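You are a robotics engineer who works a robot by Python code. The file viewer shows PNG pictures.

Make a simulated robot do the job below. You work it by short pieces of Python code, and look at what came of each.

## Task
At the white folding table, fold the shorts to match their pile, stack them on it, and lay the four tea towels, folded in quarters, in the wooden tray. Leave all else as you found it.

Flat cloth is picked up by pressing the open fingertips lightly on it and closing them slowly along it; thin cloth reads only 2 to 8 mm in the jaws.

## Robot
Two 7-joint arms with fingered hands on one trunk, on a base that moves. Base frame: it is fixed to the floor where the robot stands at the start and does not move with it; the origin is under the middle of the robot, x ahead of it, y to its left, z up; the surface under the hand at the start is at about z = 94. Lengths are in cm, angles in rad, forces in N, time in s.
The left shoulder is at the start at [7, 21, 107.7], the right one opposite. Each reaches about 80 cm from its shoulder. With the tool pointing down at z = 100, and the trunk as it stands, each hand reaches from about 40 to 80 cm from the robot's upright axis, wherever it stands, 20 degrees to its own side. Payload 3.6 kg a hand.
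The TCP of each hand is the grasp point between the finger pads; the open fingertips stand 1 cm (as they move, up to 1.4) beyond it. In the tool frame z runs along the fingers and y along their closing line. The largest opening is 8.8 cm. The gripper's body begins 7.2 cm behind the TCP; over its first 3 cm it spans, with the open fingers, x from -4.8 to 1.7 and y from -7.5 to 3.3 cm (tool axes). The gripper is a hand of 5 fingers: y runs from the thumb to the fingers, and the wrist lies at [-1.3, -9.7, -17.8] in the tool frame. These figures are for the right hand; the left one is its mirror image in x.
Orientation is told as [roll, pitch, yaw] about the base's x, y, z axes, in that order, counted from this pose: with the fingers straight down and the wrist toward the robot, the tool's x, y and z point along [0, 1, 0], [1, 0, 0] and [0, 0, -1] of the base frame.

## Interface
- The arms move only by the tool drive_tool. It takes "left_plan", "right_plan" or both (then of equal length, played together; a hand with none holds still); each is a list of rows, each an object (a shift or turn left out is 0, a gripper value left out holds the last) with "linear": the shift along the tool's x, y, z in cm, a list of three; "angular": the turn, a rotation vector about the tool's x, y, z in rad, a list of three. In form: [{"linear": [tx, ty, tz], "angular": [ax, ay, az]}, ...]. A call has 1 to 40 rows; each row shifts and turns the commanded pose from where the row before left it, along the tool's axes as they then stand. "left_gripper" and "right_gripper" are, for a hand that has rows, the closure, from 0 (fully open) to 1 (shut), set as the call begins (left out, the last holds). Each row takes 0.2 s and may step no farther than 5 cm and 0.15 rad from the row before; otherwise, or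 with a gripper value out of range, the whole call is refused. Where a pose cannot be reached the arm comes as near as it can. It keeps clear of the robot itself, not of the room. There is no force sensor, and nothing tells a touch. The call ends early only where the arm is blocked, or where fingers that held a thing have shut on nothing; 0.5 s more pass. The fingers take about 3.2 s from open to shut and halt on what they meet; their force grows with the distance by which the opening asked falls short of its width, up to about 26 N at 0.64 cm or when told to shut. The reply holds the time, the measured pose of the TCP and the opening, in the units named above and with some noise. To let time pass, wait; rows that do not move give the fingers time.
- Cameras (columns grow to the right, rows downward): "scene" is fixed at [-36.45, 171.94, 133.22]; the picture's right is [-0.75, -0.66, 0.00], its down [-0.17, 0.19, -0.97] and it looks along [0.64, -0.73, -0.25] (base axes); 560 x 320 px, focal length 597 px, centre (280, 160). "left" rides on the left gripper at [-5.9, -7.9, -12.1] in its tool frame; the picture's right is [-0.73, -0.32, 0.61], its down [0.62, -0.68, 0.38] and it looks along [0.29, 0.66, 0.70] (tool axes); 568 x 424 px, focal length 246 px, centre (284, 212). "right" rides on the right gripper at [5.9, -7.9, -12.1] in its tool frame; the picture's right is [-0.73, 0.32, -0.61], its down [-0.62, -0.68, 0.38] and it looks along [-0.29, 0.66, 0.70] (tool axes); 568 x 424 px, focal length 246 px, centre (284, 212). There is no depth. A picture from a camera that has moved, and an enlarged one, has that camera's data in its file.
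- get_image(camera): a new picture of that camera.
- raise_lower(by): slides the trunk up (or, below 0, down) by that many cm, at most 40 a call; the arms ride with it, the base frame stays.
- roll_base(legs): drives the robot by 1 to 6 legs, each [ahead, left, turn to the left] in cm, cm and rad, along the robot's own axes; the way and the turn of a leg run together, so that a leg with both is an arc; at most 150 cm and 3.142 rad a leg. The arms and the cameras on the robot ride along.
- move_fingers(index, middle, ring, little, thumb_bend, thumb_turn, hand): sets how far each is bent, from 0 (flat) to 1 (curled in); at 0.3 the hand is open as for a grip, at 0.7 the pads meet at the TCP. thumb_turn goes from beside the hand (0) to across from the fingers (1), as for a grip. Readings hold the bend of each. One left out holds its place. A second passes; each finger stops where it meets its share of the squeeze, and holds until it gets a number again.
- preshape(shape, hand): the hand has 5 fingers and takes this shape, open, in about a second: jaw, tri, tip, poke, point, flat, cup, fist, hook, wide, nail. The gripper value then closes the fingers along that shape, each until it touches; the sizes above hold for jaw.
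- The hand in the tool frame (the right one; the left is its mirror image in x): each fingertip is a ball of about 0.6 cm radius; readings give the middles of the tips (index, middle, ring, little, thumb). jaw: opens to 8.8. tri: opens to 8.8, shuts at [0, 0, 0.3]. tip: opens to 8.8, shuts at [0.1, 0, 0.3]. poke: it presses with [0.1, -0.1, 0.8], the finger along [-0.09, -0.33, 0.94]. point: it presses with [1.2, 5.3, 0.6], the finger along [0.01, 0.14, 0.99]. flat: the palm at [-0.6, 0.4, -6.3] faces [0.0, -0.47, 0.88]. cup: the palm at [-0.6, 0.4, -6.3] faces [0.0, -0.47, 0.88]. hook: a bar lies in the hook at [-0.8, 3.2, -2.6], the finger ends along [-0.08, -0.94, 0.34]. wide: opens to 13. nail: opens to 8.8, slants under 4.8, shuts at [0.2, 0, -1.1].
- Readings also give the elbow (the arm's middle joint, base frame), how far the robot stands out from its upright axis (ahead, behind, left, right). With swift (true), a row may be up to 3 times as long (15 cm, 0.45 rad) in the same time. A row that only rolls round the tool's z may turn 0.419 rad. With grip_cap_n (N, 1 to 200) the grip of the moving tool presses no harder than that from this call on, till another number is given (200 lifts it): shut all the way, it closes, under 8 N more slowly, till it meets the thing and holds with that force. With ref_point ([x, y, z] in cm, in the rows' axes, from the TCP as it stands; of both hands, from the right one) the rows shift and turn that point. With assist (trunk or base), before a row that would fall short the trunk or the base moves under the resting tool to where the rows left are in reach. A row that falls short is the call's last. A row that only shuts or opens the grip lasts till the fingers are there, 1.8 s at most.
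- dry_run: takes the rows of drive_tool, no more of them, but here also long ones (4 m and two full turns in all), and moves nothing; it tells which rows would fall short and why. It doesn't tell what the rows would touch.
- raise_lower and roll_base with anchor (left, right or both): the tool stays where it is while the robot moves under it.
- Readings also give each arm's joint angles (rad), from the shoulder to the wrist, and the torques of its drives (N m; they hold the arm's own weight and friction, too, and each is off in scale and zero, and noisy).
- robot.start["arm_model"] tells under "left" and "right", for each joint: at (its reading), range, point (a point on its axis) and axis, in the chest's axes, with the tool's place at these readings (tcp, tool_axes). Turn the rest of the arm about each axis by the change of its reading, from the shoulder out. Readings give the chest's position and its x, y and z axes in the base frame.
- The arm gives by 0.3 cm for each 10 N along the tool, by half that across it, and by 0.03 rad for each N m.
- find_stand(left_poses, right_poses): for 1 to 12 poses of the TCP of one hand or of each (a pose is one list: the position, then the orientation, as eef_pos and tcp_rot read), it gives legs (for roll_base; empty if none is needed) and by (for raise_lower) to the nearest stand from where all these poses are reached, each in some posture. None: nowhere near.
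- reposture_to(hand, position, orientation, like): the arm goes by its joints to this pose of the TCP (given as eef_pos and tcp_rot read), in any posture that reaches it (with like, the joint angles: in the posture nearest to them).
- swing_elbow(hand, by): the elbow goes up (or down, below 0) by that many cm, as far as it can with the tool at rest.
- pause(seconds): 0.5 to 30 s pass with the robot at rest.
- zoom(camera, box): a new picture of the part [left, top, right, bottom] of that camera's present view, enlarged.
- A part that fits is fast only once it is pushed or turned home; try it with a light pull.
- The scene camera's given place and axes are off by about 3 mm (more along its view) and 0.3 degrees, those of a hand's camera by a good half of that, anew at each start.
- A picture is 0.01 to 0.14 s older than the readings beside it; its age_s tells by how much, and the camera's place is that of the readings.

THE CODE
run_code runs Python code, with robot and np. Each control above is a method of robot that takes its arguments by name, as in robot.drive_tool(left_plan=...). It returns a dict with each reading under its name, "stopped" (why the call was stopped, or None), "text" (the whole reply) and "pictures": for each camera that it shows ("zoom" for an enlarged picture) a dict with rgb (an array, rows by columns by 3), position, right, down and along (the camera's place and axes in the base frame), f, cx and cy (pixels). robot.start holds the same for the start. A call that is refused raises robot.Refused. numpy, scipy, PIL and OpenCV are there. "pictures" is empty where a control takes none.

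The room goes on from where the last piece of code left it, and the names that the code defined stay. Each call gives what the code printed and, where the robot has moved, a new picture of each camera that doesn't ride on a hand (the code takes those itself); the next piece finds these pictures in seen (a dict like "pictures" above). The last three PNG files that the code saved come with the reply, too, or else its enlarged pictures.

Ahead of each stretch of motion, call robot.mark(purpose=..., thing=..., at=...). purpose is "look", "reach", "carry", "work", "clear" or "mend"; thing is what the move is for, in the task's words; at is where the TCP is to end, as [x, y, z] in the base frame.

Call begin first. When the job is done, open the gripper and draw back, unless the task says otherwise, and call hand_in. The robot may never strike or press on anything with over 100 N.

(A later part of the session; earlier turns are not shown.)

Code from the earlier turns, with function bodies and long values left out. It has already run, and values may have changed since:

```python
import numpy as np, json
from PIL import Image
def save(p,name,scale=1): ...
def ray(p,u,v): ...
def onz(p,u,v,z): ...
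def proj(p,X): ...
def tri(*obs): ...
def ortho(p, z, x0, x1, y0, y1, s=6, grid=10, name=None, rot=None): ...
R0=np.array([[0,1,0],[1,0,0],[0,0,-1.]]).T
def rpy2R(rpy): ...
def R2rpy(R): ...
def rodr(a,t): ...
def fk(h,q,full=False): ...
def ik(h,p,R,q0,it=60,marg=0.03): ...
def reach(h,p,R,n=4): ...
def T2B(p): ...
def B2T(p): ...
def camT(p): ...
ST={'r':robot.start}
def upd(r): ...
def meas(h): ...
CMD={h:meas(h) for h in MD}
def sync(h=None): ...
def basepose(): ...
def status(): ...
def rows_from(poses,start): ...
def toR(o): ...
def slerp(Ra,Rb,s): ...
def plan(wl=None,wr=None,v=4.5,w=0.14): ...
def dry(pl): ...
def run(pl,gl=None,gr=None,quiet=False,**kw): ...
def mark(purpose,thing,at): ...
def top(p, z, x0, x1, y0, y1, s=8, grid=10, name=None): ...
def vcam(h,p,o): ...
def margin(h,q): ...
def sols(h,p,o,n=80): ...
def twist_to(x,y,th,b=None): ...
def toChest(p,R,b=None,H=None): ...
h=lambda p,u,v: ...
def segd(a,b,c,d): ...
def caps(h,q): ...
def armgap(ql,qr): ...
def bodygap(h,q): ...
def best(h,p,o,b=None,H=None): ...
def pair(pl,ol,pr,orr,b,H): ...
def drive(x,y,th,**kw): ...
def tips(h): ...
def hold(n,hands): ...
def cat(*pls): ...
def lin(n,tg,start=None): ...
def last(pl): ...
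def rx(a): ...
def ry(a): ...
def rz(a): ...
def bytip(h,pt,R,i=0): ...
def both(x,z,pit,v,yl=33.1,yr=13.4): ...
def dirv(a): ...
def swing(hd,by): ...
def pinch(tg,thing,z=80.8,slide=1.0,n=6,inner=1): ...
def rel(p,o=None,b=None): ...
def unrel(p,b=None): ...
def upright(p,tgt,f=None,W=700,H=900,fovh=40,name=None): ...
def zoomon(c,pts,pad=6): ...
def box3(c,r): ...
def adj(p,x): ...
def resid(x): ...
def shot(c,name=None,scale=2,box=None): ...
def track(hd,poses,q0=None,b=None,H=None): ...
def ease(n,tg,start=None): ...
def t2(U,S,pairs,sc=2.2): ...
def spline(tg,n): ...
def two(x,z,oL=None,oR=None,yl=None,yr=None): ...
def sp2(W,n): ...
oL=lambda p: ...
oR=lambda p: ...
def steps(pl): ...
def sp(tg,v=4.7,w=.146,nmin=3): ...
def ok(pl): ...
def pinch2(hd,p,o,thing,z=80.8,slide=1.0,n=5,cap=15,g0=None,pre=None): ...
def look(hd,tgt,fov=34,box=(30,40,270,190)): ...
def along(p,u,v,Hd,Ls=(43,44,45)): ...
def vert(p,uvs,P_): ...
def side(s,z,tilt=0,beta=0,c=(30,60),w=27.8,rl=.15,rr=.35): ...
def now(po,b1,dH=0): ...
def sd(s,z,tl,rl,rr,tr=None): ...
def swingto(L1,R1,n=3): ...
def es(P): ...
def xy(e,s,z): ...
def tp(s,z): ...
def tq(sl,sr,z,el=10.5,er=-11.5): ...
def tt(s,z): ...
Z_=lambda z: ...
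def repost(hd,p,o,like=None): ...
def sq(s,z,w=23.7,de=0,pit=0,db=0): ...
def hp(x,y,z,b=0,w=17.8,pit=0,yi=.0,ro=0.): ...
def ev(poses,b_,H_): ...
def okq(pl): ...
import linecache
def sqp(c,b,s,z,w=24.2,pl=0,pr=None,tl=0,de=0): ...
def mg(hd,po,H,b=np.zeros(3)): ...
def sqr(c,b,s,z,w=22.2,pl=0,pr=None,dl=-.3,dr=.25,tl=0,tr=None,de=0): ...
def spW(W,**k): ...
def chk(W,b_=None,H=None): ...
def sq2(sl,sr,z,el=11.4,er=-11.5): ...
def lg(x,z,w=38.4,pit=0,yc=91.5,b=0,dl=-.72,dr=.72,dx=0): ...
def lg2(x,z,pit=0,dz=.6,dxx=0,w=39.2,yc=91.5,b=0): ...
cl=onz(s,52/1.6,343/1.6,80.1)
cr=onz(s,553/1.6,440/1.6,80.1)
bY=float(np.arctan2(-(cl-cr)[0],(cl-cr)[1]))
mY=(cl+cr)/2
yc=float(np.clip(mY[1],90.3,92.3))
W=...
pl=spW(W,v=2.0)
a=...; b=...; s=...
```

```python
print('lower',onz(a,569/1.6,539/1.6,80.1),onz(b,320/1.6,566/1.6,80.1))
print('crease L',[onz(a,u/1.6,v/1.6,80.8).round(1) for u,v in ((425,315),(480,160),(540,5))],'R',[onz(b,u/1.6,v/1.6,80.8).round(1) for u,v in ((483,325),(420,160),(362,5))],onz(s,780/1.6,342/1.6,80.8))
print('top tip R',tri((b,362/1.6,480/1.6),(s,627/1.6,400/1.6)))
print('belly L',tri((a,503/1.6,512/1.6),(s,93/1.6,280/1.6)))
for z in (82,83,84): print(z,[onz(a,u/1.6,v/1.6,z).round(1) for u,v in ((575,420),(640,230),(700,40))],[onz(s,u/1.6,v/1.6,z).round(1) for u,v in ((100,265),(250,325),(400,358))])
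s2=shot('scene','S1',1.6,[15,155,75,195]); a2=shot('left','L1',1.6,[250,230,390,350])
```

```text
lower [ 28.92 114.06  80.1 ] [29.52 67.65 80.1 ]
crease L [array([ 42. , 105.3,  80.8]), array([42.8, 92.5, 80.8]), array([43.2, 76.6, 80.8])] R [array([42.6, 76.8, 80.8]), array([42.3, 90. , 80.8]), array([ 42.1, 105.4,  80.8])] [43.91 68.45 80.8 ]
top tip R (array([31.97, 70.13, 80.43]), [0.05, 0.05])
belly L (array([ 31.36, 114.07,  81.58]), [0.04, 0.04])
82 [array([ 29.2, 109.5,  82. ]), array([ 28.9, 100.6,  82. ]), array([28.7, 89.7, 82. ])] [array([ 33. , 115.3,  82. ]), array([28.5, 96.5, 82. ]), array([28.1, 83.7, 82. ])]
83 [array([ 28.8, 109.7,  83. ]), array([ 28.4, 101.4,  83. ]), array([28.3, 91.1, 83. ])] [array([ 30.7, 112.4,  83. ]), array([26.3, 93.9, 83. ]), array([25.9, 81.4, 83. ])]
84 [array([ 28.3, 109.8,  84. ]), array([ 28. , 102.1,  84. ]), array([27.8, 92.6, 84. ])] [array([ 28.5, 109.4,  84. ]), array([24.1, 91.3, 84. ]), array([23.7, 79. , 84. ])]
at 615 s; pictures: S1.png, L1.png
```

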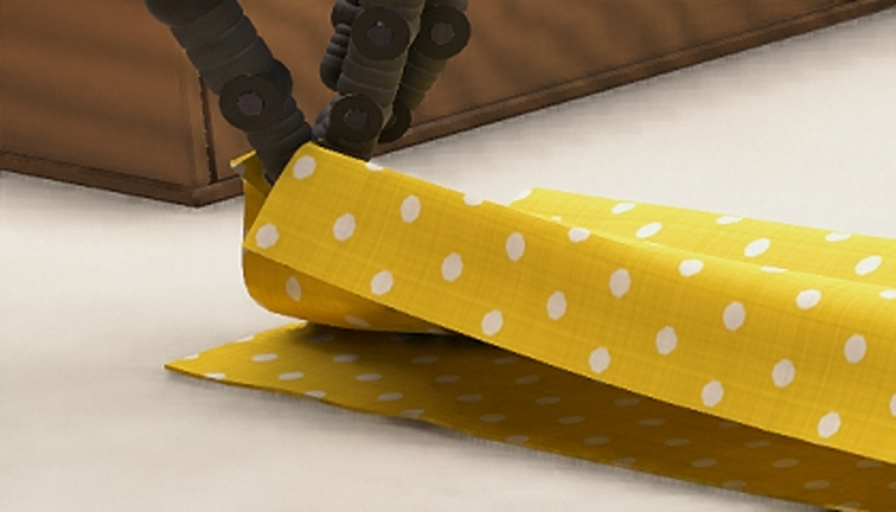

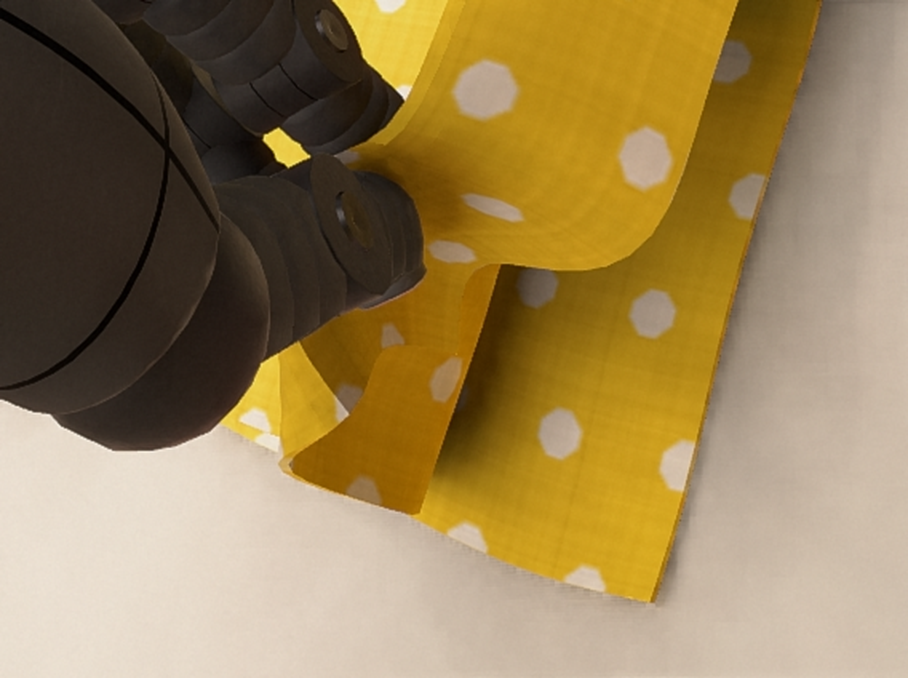

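```python
bY=.013; yc=90.95; X0=29.2
W=[lg2(38.5,90,0,.3,-.2,yc=yc,b=bY),lg2(45.8,93.2,0,.55,0,yc=yc,b=bY)]
W2=[lg2(41.5,89.8,.08,.4,-.1,yc=yc,b=bY),lg2(37.3,86.2,.18,.15,-.3,yc=yc,b=bY),lg2(34.0,83.6,.25,0,-.4,yc=yc,b=bY)]
chk(W+W2)
pl=spW(W,v=2.6)
if okq(pl):
    mark('mend','yellow tea towel',W2[-1][0][0]); run(pl,quiet=True)
    s=shot('scene','S2',1.6,[10,100,230,225])
    pl=spW(W2,v=1.9)
    if okq(pl): run(pl)
    a=shot('left','L1',1.6); b=shot('right','R1',1.6); s=shot('scene','S1',1.6,[10,120,200,225])
    print('crease L',[onz(a,u/1.6,v/1.6,80.8).round(1) for u,v in ((425,315),)])
```

```text
[0.68, 0.69, 0.72, 0.73, 0.65, 0.69, 0.6, 0.7, 0.61, 0.69] [31.1, 31.1, 31.1, 31.1, 31.1]
t 620.8 stopped None base [-20.16  91.44  -0.  ] H 121.19 out [62.0, 27.0, 49.0, 48.0]
  left [ 33.43 110.54  83.64] [-0.17  0.18 -0.72] w 0.0 err [ 0.09 -0.01  0.04] q [ 1.46  0.8  -2.01  1.48  1.78 -0.59 -0.11] elb [ 10.14 132.04 117.4 ]
  right [34.73 71.29 83.56] [0.16 0.19 0.75] w 0.0 err [ 0.07 -0.06 -0.04] q [ 1.3   0.78 -1.75  1.38  1.71 -0.73 -0.2 ] elb [  9.45  50.34 114.3 ]
crease L [array([ 39.1, 106.2,  80.8])]
at 621 s; pictures: scene, L1.png, R1.png, S1.png
```

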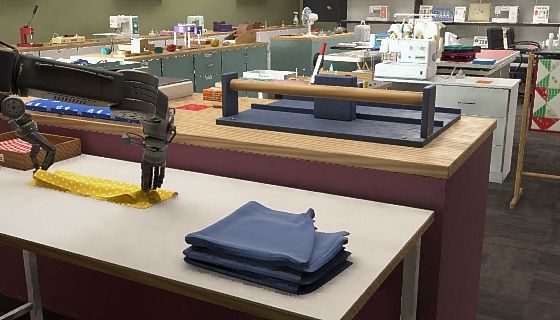

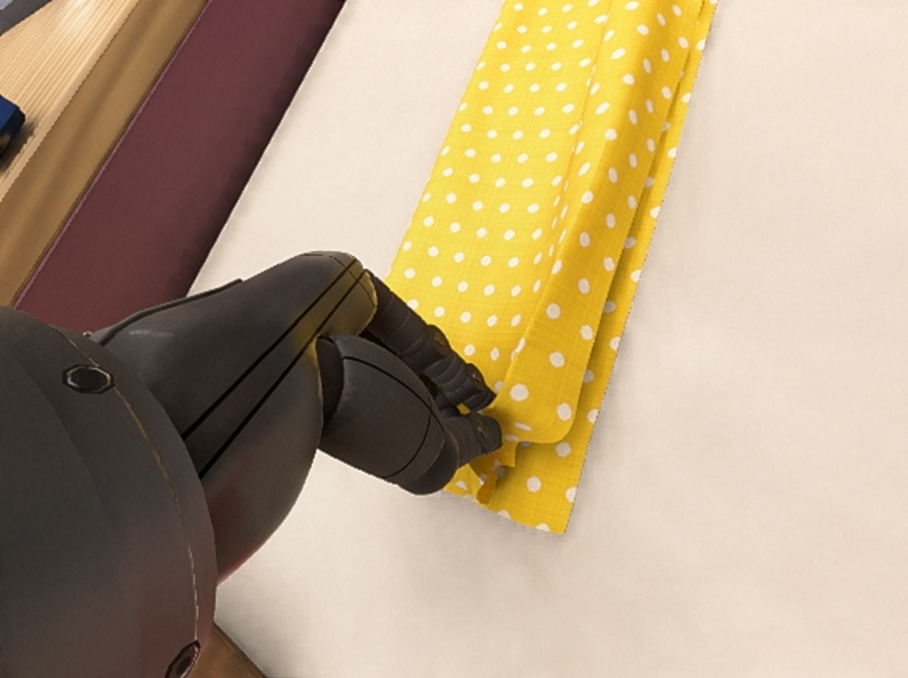

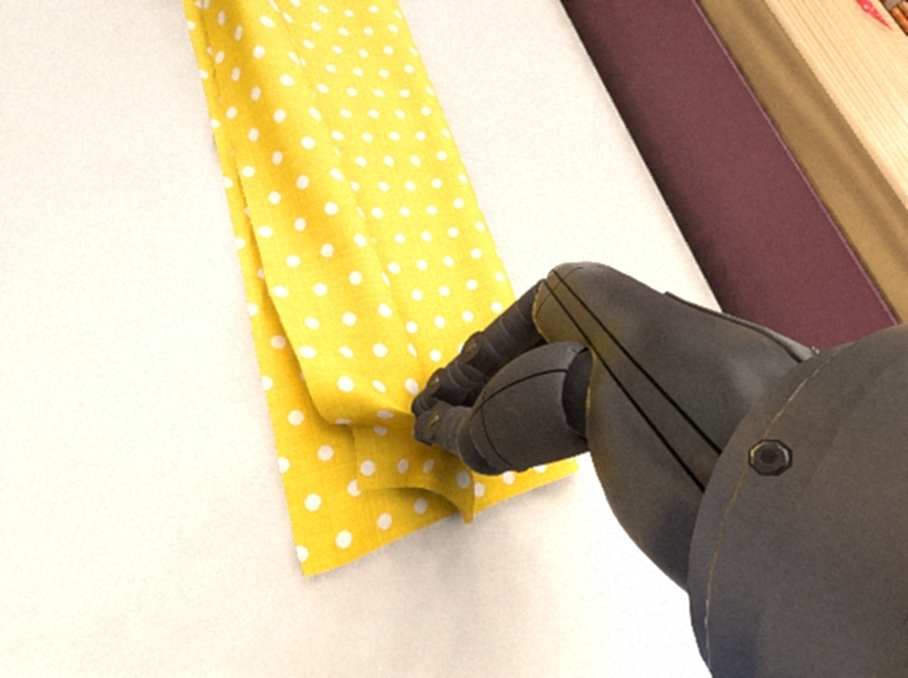

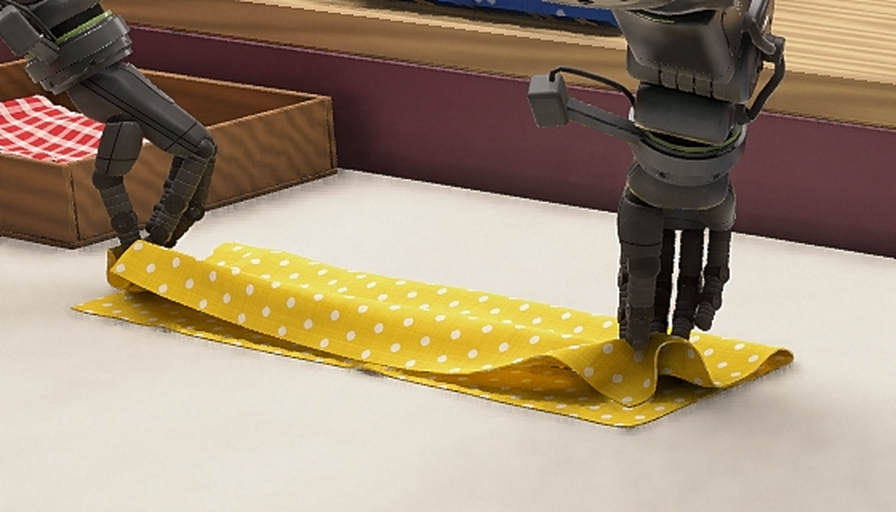

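```python
print('lower',onz(a,564/1.6,534/1.6,80.1),onz(b,304/1.6,576/1.6,80.1))
print('crease L',[onz(a,u/1.6,v/1.6,80.8).round(1) for u,v in ((388,275),(445,135),(502,5))],'R',[onz(b,u/1.6,v/1.6,80.8).round(1) for u,v in ((579,468),(512,287),(455,140),(400,5))])
print('top hem',[onz(a,u/1.6,v/1.6,80.5).round(1) for u,v in ((625,235),(665,120),(700,10))],[onz(b,u/1.6,v/1.6,80.5).round(1) for u,v in ((358,490),(245,190),(215,80))])
s2=shot('scene','S1',1.6,[125,175,195,215]); a2=shot('left','L1',1.6,[250,230,390,350]); b2=shot('right','R1',1.6,[160,220,370,370])
```

```text
lower [ 29.32 113.57  80.1 ] [28.96 67.41 80.1 ]
crease L [array([ 42.8, 104.2,  80.8]), array([43.1, 93.7, 80.8]), array([43.1, 82.1, 80.8])] R [array([42.5, 66.8, 80.8]), array([42.8, 77.3, 80.8]), array([42.8, 87.9, 80.8]), array([42.7, 99.6, 80.8])]
top hem [array([ 30.3, 100.1,  80.5]), array([30. , 93.3, 80.5]), array([29.9, 85.9, 80.5])] [array([31.5, 69.6, 80.5]), array([30. , 84.1, 80.5]), array([29.9, 90.8, 80.5])]
at 621 s; pictures: S1.png, L1.png, R1.png
```

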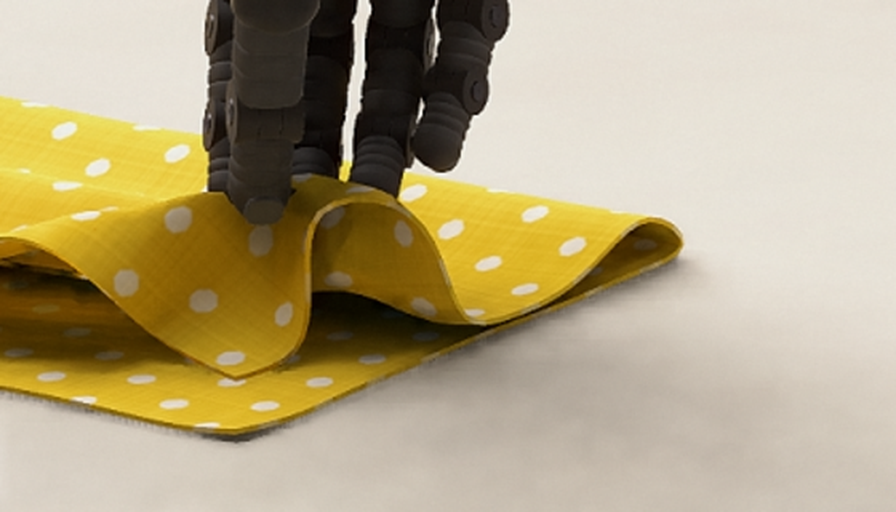

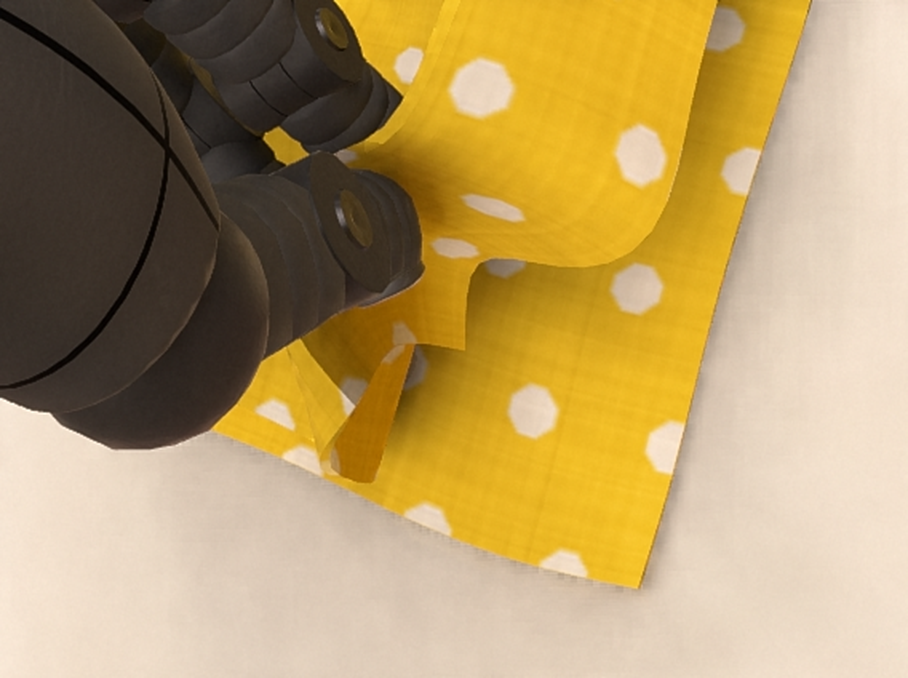

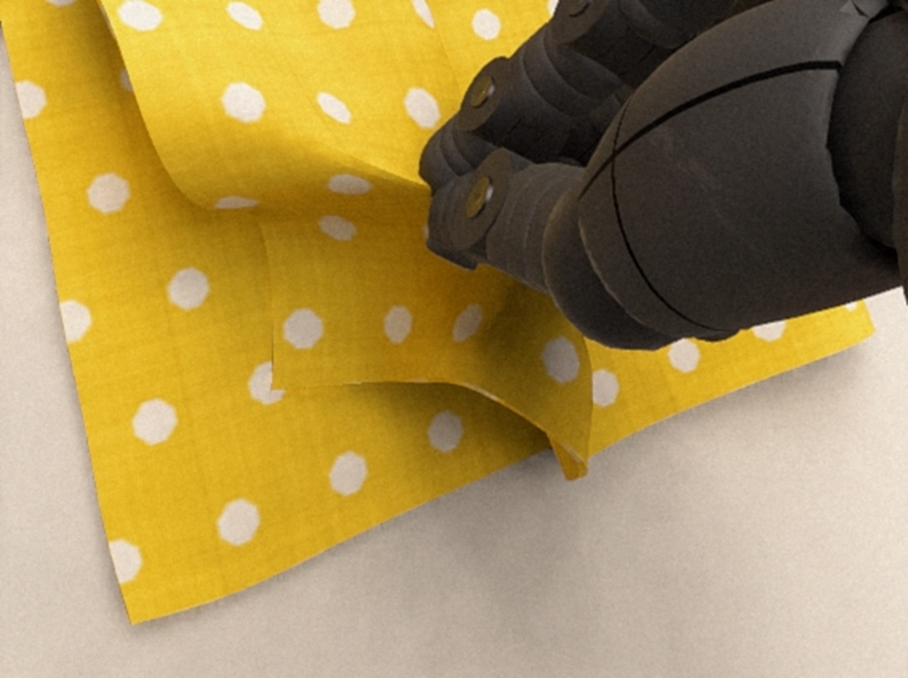

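```python
W=[lg2(32.7,82.5,.18,0,-.4,yc=yc-.3,b=0),lg2(31.6,81.7,.1,0,-.4,w=39.4,yc=yc-.4,b=0)]
pl=spW(W,v=.9)
if okq(pl):
    mark('work','yellow tea towel',W[-1][0][0]); run(pl)
    a=shot('left','L1',1.6); b=shot('right','R1',1.6); s=shot('scene','S1',1.6,[10,120,200,225])
```

```text
t 622.5 stopped None base [-20.16  91.44  -0.  ] H 121.28 out [58.0, 27.0, 50.0, 50.0]
  left [ 31.28 110.31  81.69] [-0.07  0.08 -0.72] w 0.0 err [ 0.08  0.06 -0.01] q [ 1.48  0.85 -2.14  1.65  1.36 -0.37  0.23] elb [  8.91 133.43 117.7 ]
  right [32.1  70.91 81.71] [0.07 0.08 0.72] w 0.0 err [0.1  0.06 0.01] q [ 1.29  0.89 -1.86  1.59  1.41 -0.5   0.04] elb [  7.08  47.88 114.6 ]
at 622 s; pictures: scene, L1.png, R1.png, S1.png
```

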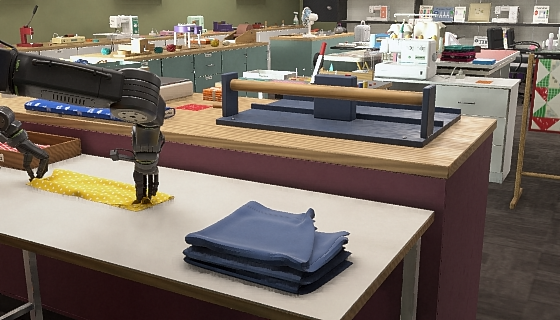

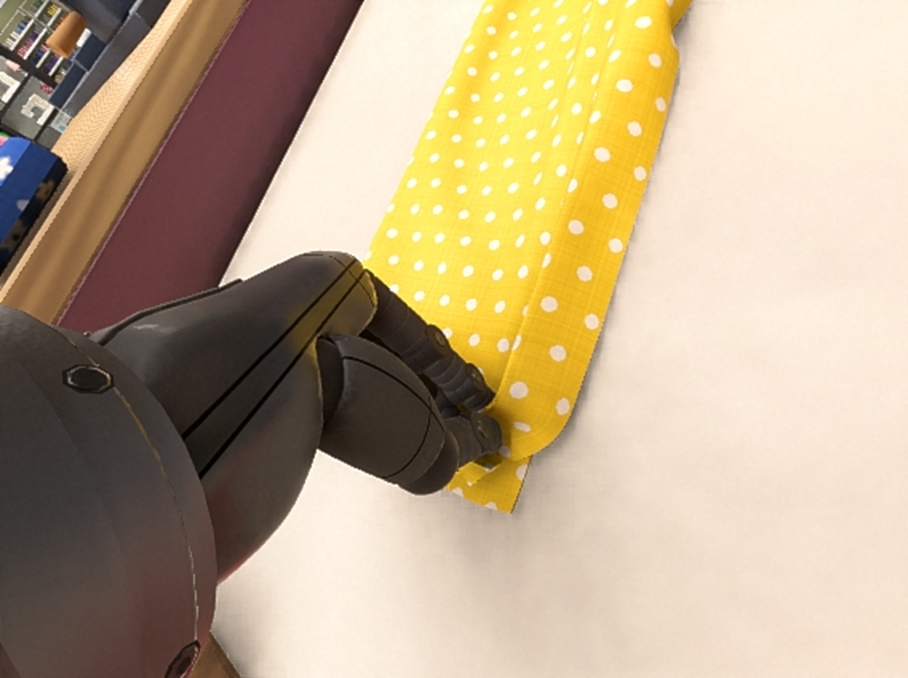

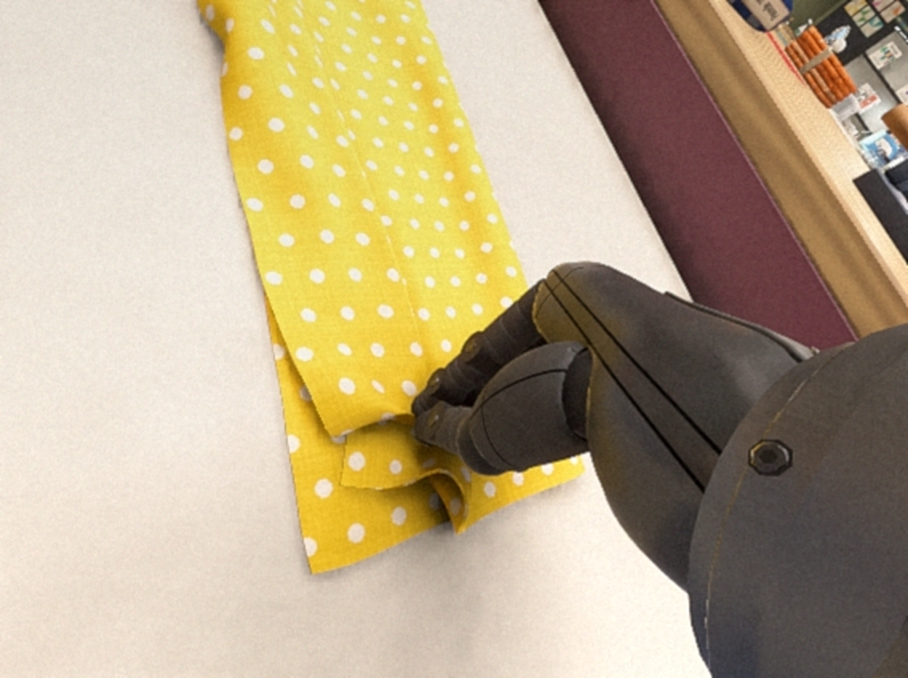

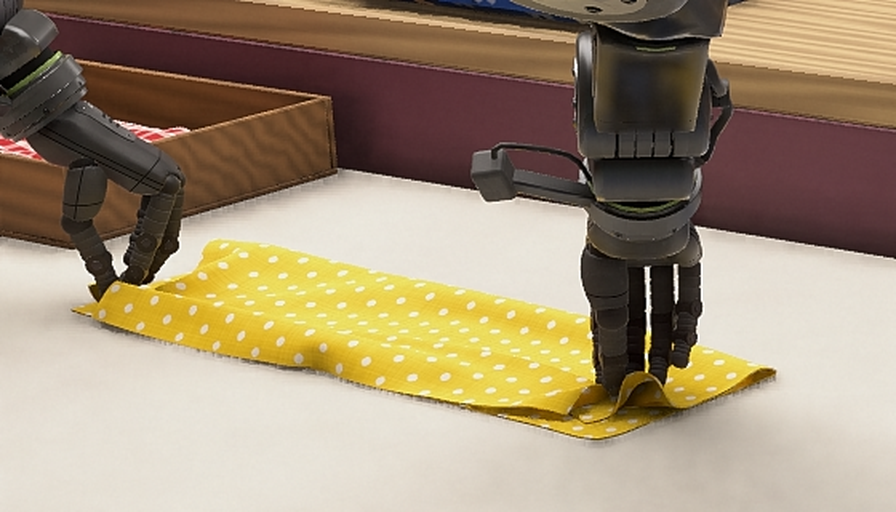

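```python
oL_=-dirv(-.72)*1.2; oR_=-dirv(.72)*1.2
a=lin(6,dict(left=(CMD['left'][0]+oL_+[0,0,.25],None),right=(CMD['right'][0]+oR_+[0,0,.25],None)))
a=cat(a,ease(4,dict(left=(CMD['left'][0]+oL_+[0,0,7.5],None),right=(CMD['right'][0]+oR_+[0,0,7.5],None)),last(a)))
mark('clear','yellow tea towel',a['left'][-1][0]); run(a,gl=.55,gr=.55)
a=shot('left','L1',1.6); b=shot('right','R1',1.6); s=shot('scene','S1',1.6,[10,120,200,225])
```

```text
t 625.0 stopped None base [-20.16  91.44  -0.  ] H 121.06 out [58.0, 27.0, 53.0, 53.0]
  left [ 30.39 111.07  89.21] [-0.06  0.08 -0.72] w 3.95 err [0.09 0.03 0.01] q [ 1.67  0.97 -2.14  1.83  1.44 -0.52  0.2 ] elb [  6.5 136.  121.4]
  right [31.17 70.02 89.23] [0.07 0.08 0.72] w 3.95 err [ 0.07 -0.03  0.03] q [ 1.42  1.02 -1.8   1.77  1.44 -0.66  0.07] elb [  4.88  45.29 117.7 ]
at 625 s; pictures: scene, L1.png, R1.png, S1.png
```

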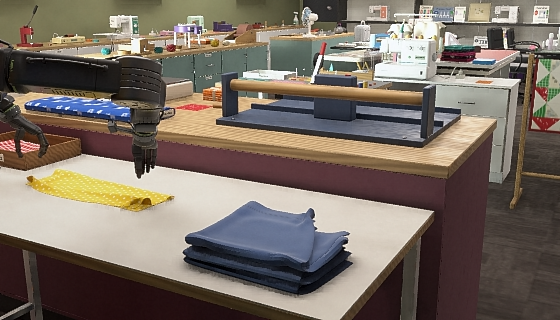

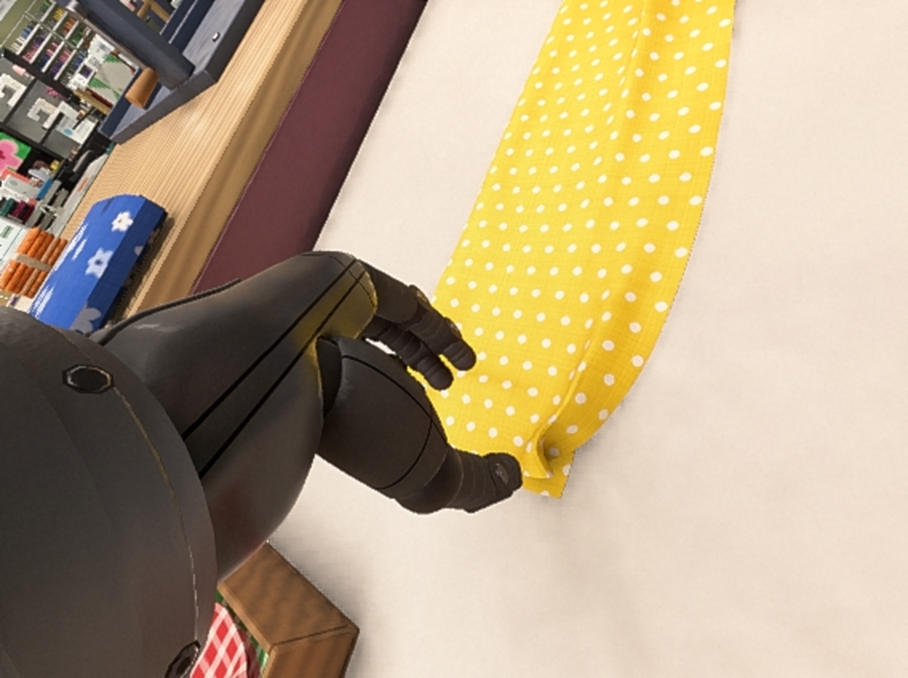

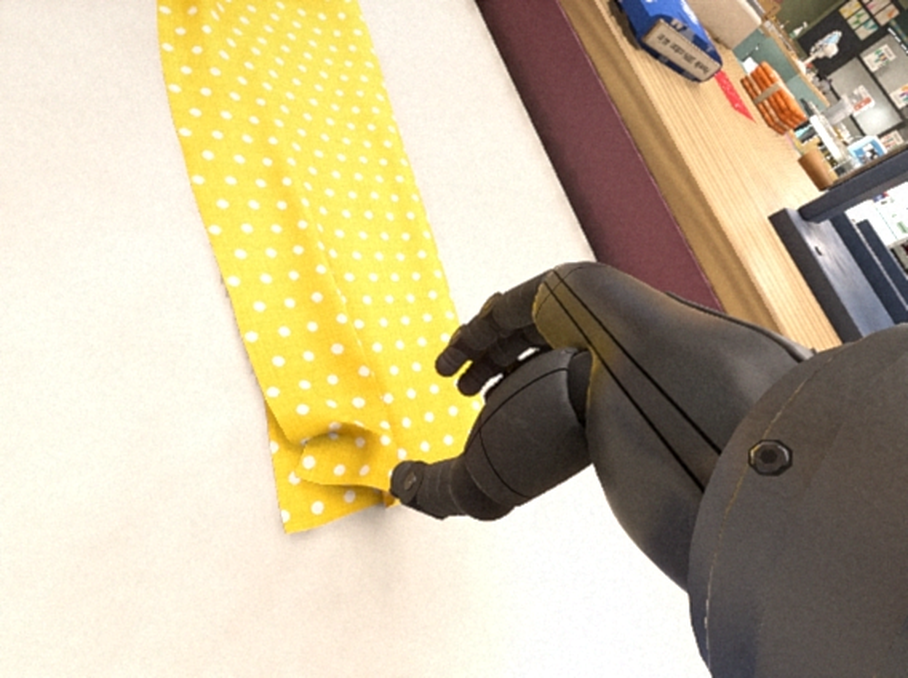

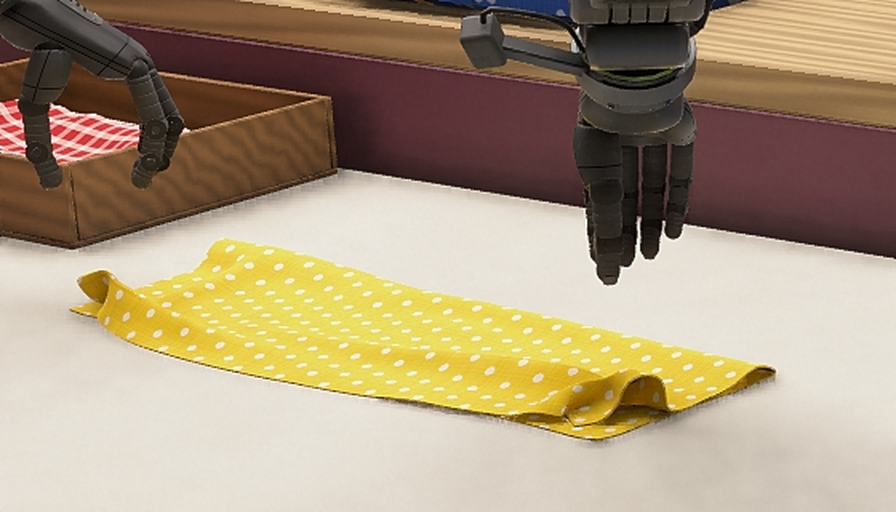

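```python
i1=top(a,80.3,22,48,62,120,s=13,grid=5); i2=top(b,80.3,22,48,62,120,s=13,grid=5); i3=top(s,80.3,22,48,62,120,s=13,grid=5)
Image.fromarray(np.vstack([i1,i2,i3])).save('T1.png')
s2=shot('scene','S1',1.6,[20,165,60,195]); a2=shot('left','L1',1.6,[300,240,400,325])
```

```text
at 625 s; pictures: T1.png, S1.png, L1.png
```

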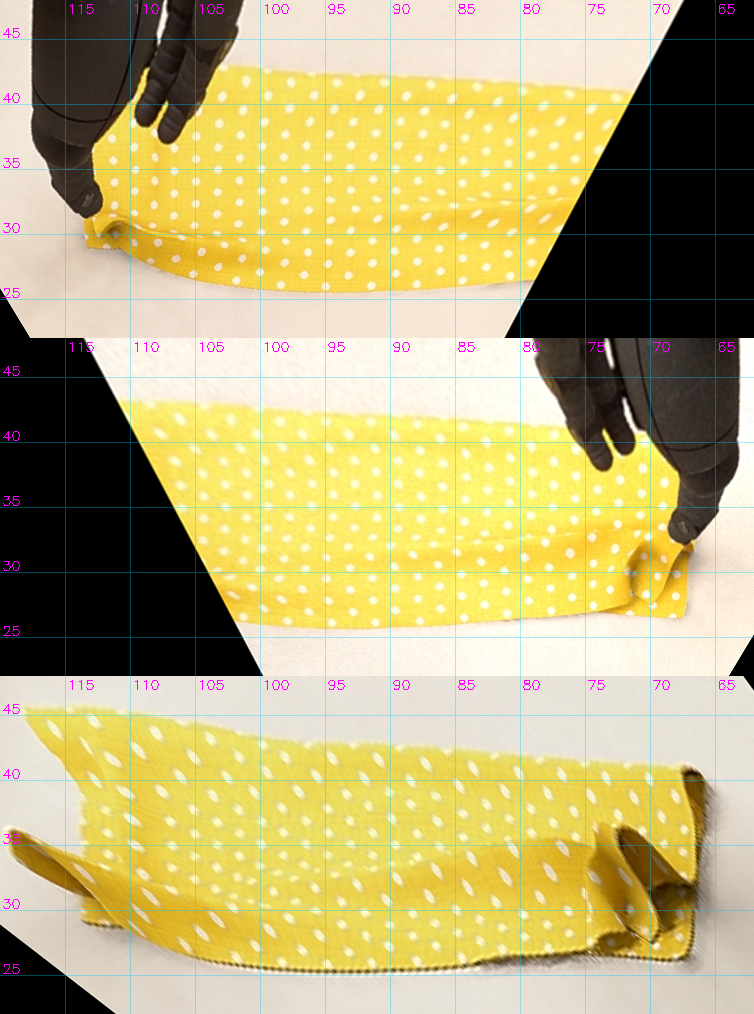

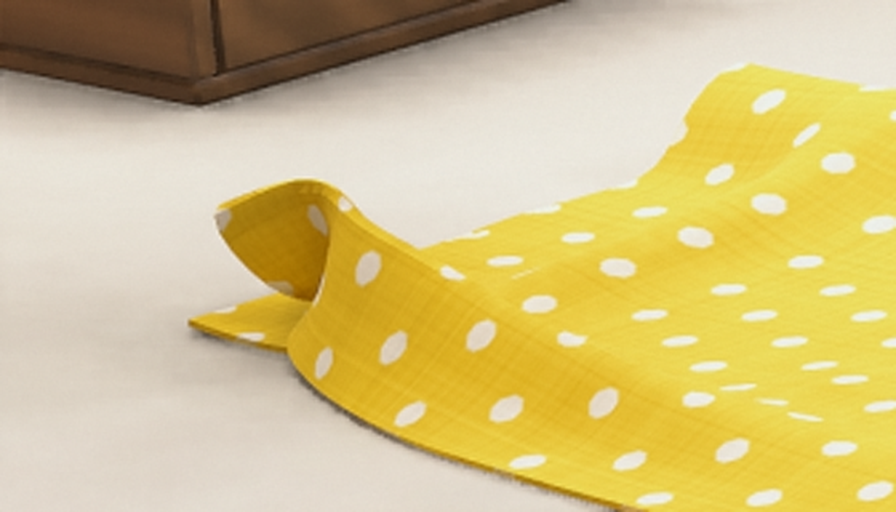

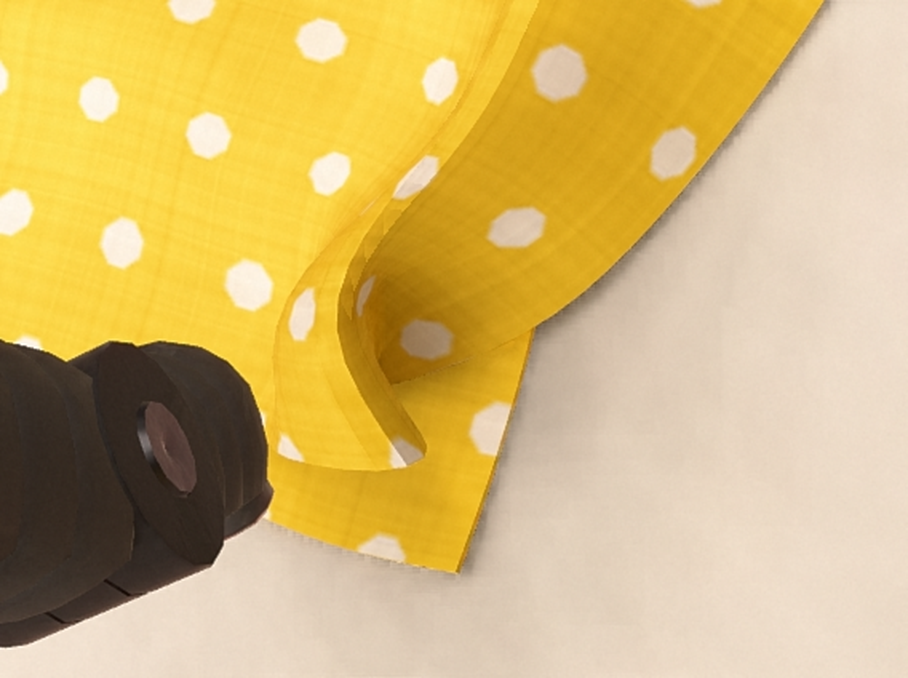

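```python
RM=rpy2R([0,0,-1.62]); gM=np.array([34.2,90.4,0])
print([mg('left',(gM+Z_(z),RM),121.1,basepose()) for z in (80.8,90,100,109)])
def ty(y,z,t,x=49.6,p=0): return (np.array([x,y,z]),rx(t)@ry(p)@rpy2R([0,0,-1.57]))
for b_ in [(-14,122,.08),(-12,122,-.1),(-10,121.5,-.2),(-14,118,0),(-16,122,-.1)]:
    row=[]
    for y,z,t in ((130.5,109,-.1),(137,100,-.15),(145,92,-.2),(152,85.6,-.25)):
        q,m=best('left',*ty(y,z,t),np.array(b_),121.1); row.append(round(float(m),2))
    print(b_,row)
```

```text
[0.6, 0.55, 0.44, 0.31]
(-14, 122, 0.08) [0.03, -1.0, -1.0, -1.0]
(-12, 122, -0.1) [0.18, 0.33, 0.15, -1.0]
(-10, 121.5, -0.2) [0.25, 0.4, 0.24, -1.0]
(-14, 118, 0) [0.03, 0.07, -1.0, -1.0]
(-16, 122, -0.1) [0.05, 0.15, -1.0, -1.0]
at 625 s; pictures: none, as the robot has not moved
```

```python
for b_ in [(-10,121.5,-.2),(-12,125,-.2),(-12,128,-.3),(-14,128,-.2),(-14,130,-.35)]:
    r1=[];r2=[]
    for y,z,t in ((130.5,109,-.05),(137,100,-.05),(145,92,-.05),(152,85.6,-.05)):
        q,m=best('left',*ty(y,z,t,p=-.15),np.array(b_),121.1); r1.append(round(float(m),2))
    for y,z,t in ((153.5,109,.15),(147,100,.2),(139,92,.25),(131.5,85.8,.3)):
        q,m=best('left',*ty(y,z,t,p=-.15),np.array(b_),121.1); r2.append(round(float(m),2))
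    print(b_,r1,r2)
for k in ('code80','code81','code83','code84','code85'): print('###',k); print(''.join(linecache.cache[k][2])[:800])
```

```text
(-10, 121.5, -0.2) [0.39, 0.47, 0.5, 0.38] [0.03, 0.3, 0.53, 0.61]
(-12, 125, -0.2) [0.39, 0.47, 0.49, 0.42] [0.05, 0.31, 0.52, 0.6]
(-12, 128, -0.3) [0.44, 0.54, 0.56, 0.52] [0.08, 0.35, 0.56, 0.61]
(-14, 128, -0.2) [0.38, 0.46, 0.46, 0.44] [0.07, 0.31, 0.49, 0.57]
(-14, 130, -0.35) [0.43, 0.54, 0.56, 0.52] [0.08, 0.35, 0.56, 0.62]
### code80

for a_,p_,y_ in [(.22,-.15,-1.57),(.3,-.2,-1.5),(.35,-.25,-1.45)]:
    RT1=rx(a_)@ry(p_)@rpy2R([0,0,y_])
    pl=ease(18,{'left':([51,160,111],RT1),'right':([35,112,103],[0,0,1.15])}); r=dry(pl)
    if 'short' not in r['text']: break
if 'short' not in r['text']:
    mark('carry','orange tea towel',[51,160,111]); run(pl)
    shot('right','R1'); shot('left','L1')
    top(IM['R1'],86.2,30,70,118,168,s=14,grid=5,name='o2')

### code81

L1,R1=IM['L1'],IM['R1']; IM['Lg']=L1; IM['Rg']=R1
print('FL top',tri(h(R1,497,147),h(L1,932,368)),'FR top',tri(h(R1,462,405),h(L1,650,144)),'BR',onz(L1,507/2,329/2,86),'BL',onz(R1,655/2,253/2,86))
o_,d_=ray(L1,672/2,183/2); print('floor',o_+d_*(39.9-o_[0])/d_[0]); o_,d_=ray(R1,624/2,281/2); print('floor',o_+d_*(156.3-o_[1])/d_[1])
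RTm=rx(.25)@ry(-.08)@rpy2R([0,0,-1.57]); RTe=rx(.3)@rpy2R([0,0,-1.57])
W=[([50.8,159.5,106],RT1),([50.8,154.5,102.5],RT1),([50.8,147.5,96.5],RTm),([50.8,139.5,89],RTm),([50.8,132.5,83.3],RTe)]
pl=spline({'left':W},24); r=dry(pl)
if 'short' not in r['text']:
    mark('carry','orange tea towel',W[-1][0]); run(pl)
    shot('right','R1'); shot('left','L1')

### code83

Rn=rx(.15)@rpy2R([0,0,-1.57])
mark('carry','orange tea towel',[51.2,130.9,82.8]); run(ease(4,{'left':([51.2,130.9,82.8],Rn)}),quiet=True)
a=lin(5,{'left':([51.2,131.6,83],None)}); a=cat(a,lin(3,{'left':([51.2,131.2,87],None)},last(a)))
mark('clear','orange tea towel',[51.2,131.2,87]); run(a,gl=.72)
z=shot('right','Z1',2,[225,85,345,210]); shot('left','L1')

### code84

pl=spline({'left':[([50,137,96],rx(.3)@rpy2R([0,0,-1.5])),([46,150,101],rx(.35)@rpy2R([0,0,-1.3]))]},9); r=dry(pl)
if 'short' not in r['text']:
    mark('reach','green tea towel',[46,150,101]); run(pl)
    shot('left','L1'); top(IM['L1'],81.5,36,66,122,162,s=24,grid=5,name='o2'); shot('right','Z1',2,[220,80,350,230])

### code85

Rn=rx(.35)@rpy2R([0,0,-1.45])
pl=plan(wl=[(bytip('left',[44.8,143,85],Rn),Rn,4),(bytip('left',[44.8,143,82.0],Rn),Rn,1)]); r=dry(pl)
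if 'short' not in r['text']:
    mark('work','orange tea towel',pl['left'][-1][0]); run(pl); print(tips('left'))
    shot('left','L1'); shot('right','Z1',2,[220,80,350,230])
at 625 s; pictures: none, as the robot has not moved
```

```python
a=sp(dict(left=[([33,100,89],slerp(CMD['left'][1],RM,.6)),(gM+Z_(82.6),RM)],right=[([29,67,93],None),([27,64,97],rpy2R([0,0,.85]))]),v=3.5)
a=cat(a,lin(3,dict(left=(gM+Z_(80.78),RM),right=(None,None)),last(a)))
if okq(a):
    mark('reach','yellow tea towel',gM+Z_(80.8))
    if run(a,gl=.36):
        print(tips('left').round(2))
        a=shot('left','L1',1.6); b=shot('right','R1',1.6); s=shot('scene','S1',1.6,[10,120,200,225])
```

```text
t 628.8 stopped None base [-20.16  91.44  -0.  ] H 121.25 out [61.0, 27.0, 34.0, 57.0]
  left [34.34 90.28 81.1 ] [ 0.   -0.   -1.62] w 5.56 err [ 0.14 -0.12  0.32] q [ 1.22  0.27 -1.73  1.02  2.05 -0.81 -1.18] elb [ 15.39 117.5  110.4 ]
  right [27.11 64.02 97.01] [ 0.   -0.    0.85] w 3.95 err [0.11 0.02 0.01] q [ 1.54  1.32 -1.75  1.97  1.66 -0.75 -0.28] elb [ -3.13  40.89 120.5 ]
[[33.68 86.94 80.79]
 [35.05 86.79 80.82]
 [36.51 86.79 81.13]
 [37.76 86.72 82.07]
 [34.54 93.8  80.93]]
at 629 s; pictures: scene, L1.png, R1.png, S1.png
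```

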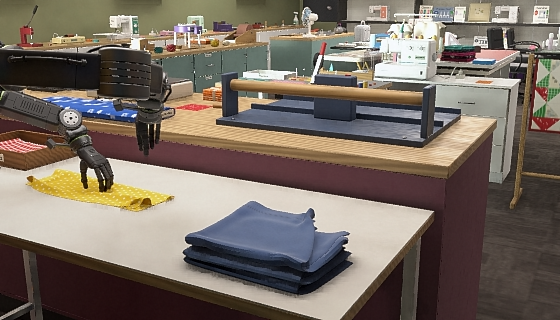

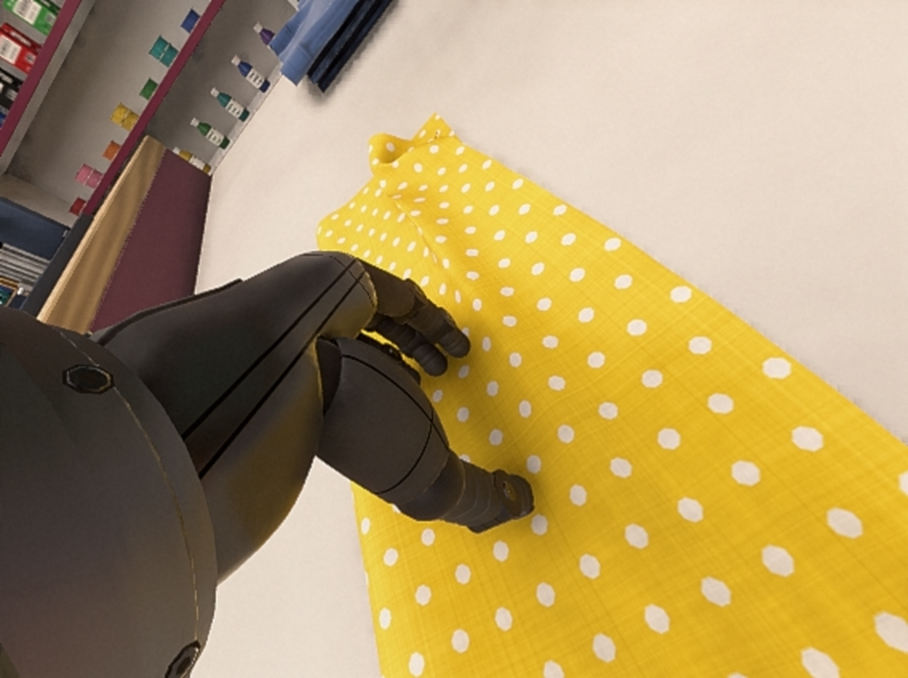

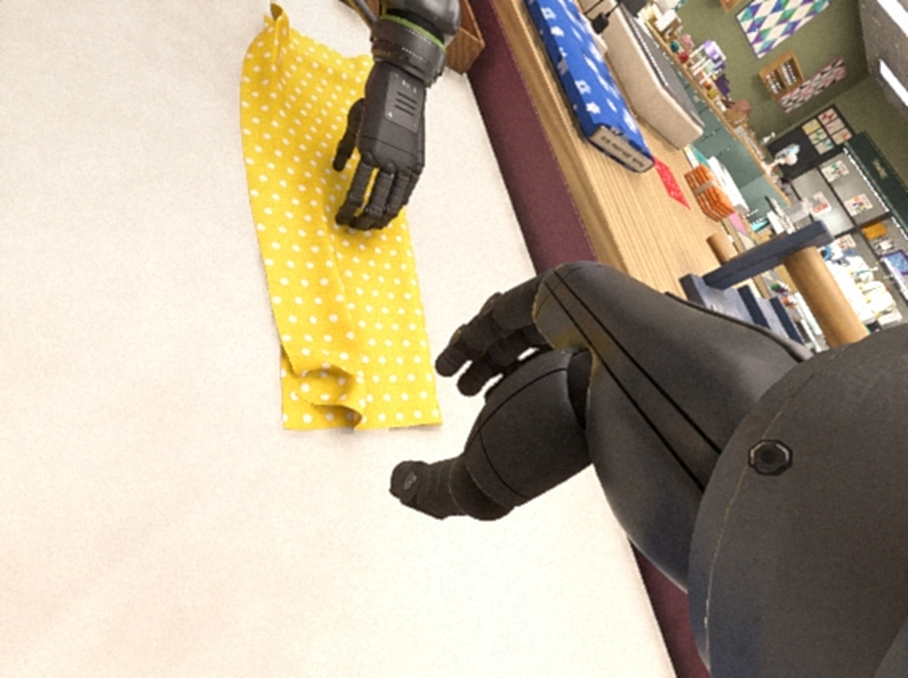

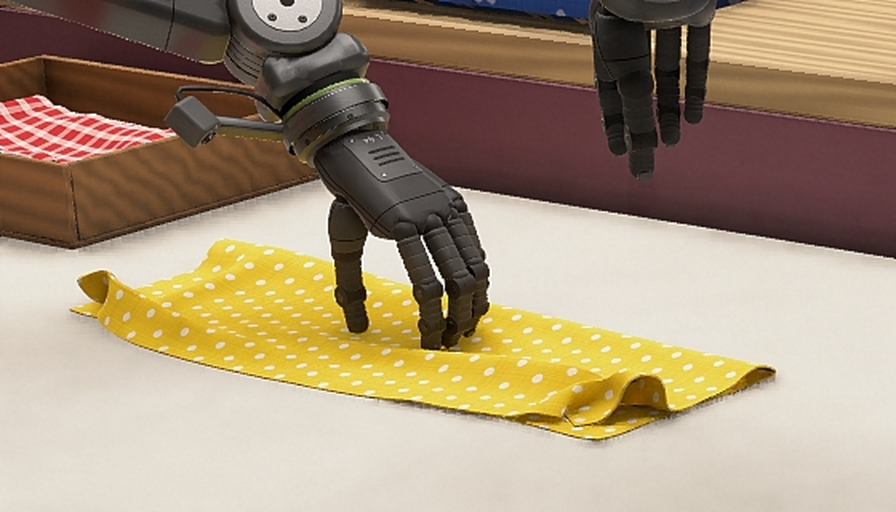

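```python
RM2=rz(-1.62)@ry(-.02)@R0
a=lin(1,dict(left=(gM+[0,.1,80.72],RM2))); a=cat(a,lin(11,dict(left=(None,None)),last(a)))
mark('work','yellow tea towel',gM+Z_(80.7))
if run(a,gl=1,grip_cap_n=200,quiet=True):
    print(ST['r']['left_fingertips'])
    mark('carry','yellow tea towel',gM+Z_(90)); run(ease(6,dict(left=(gM+Z_(90),RM))))
    a=shot('left','L1',1.6); b=shot('right','R1',1.6); s=shot('scene','S1',1.6,[10,110,200,225])
```

```text
[[-0.55, -0.08, 0.19], [1.0, -0.07, 0.36], [2.34, -0.19, -0.02], [3.56, -0.01, -1.05], [0.08, -1.25, 0.18]]
t 634.3 stopped None base [-20.16  91.44  -0.  ] H 121.12 out [62.0, 27.0, 37.0, 57.0]
  left [34.31 90.39 89.99] [ 0.   -0.   -1.62] w 0.0 err [ 0.11 -0.01 -0.01] q [ 1.41  0.38 -1.75  1.25  2.05 -0.85 -0.98] elb [ 16.14 120.51 115.9 ]
  right [27.16 63.99 97.  ] [ 0.   -0.    0.85] w 3.95 err [ 0.16 -0.01 -0.  ] q [ 1.54  1.33 -1.74  1.98  1.66 -0.76 -0.28] elb [ -3.23  40.91 120.4 ]
at 634 s; pictures: scene, L1.png, R1.png, S1.png
```

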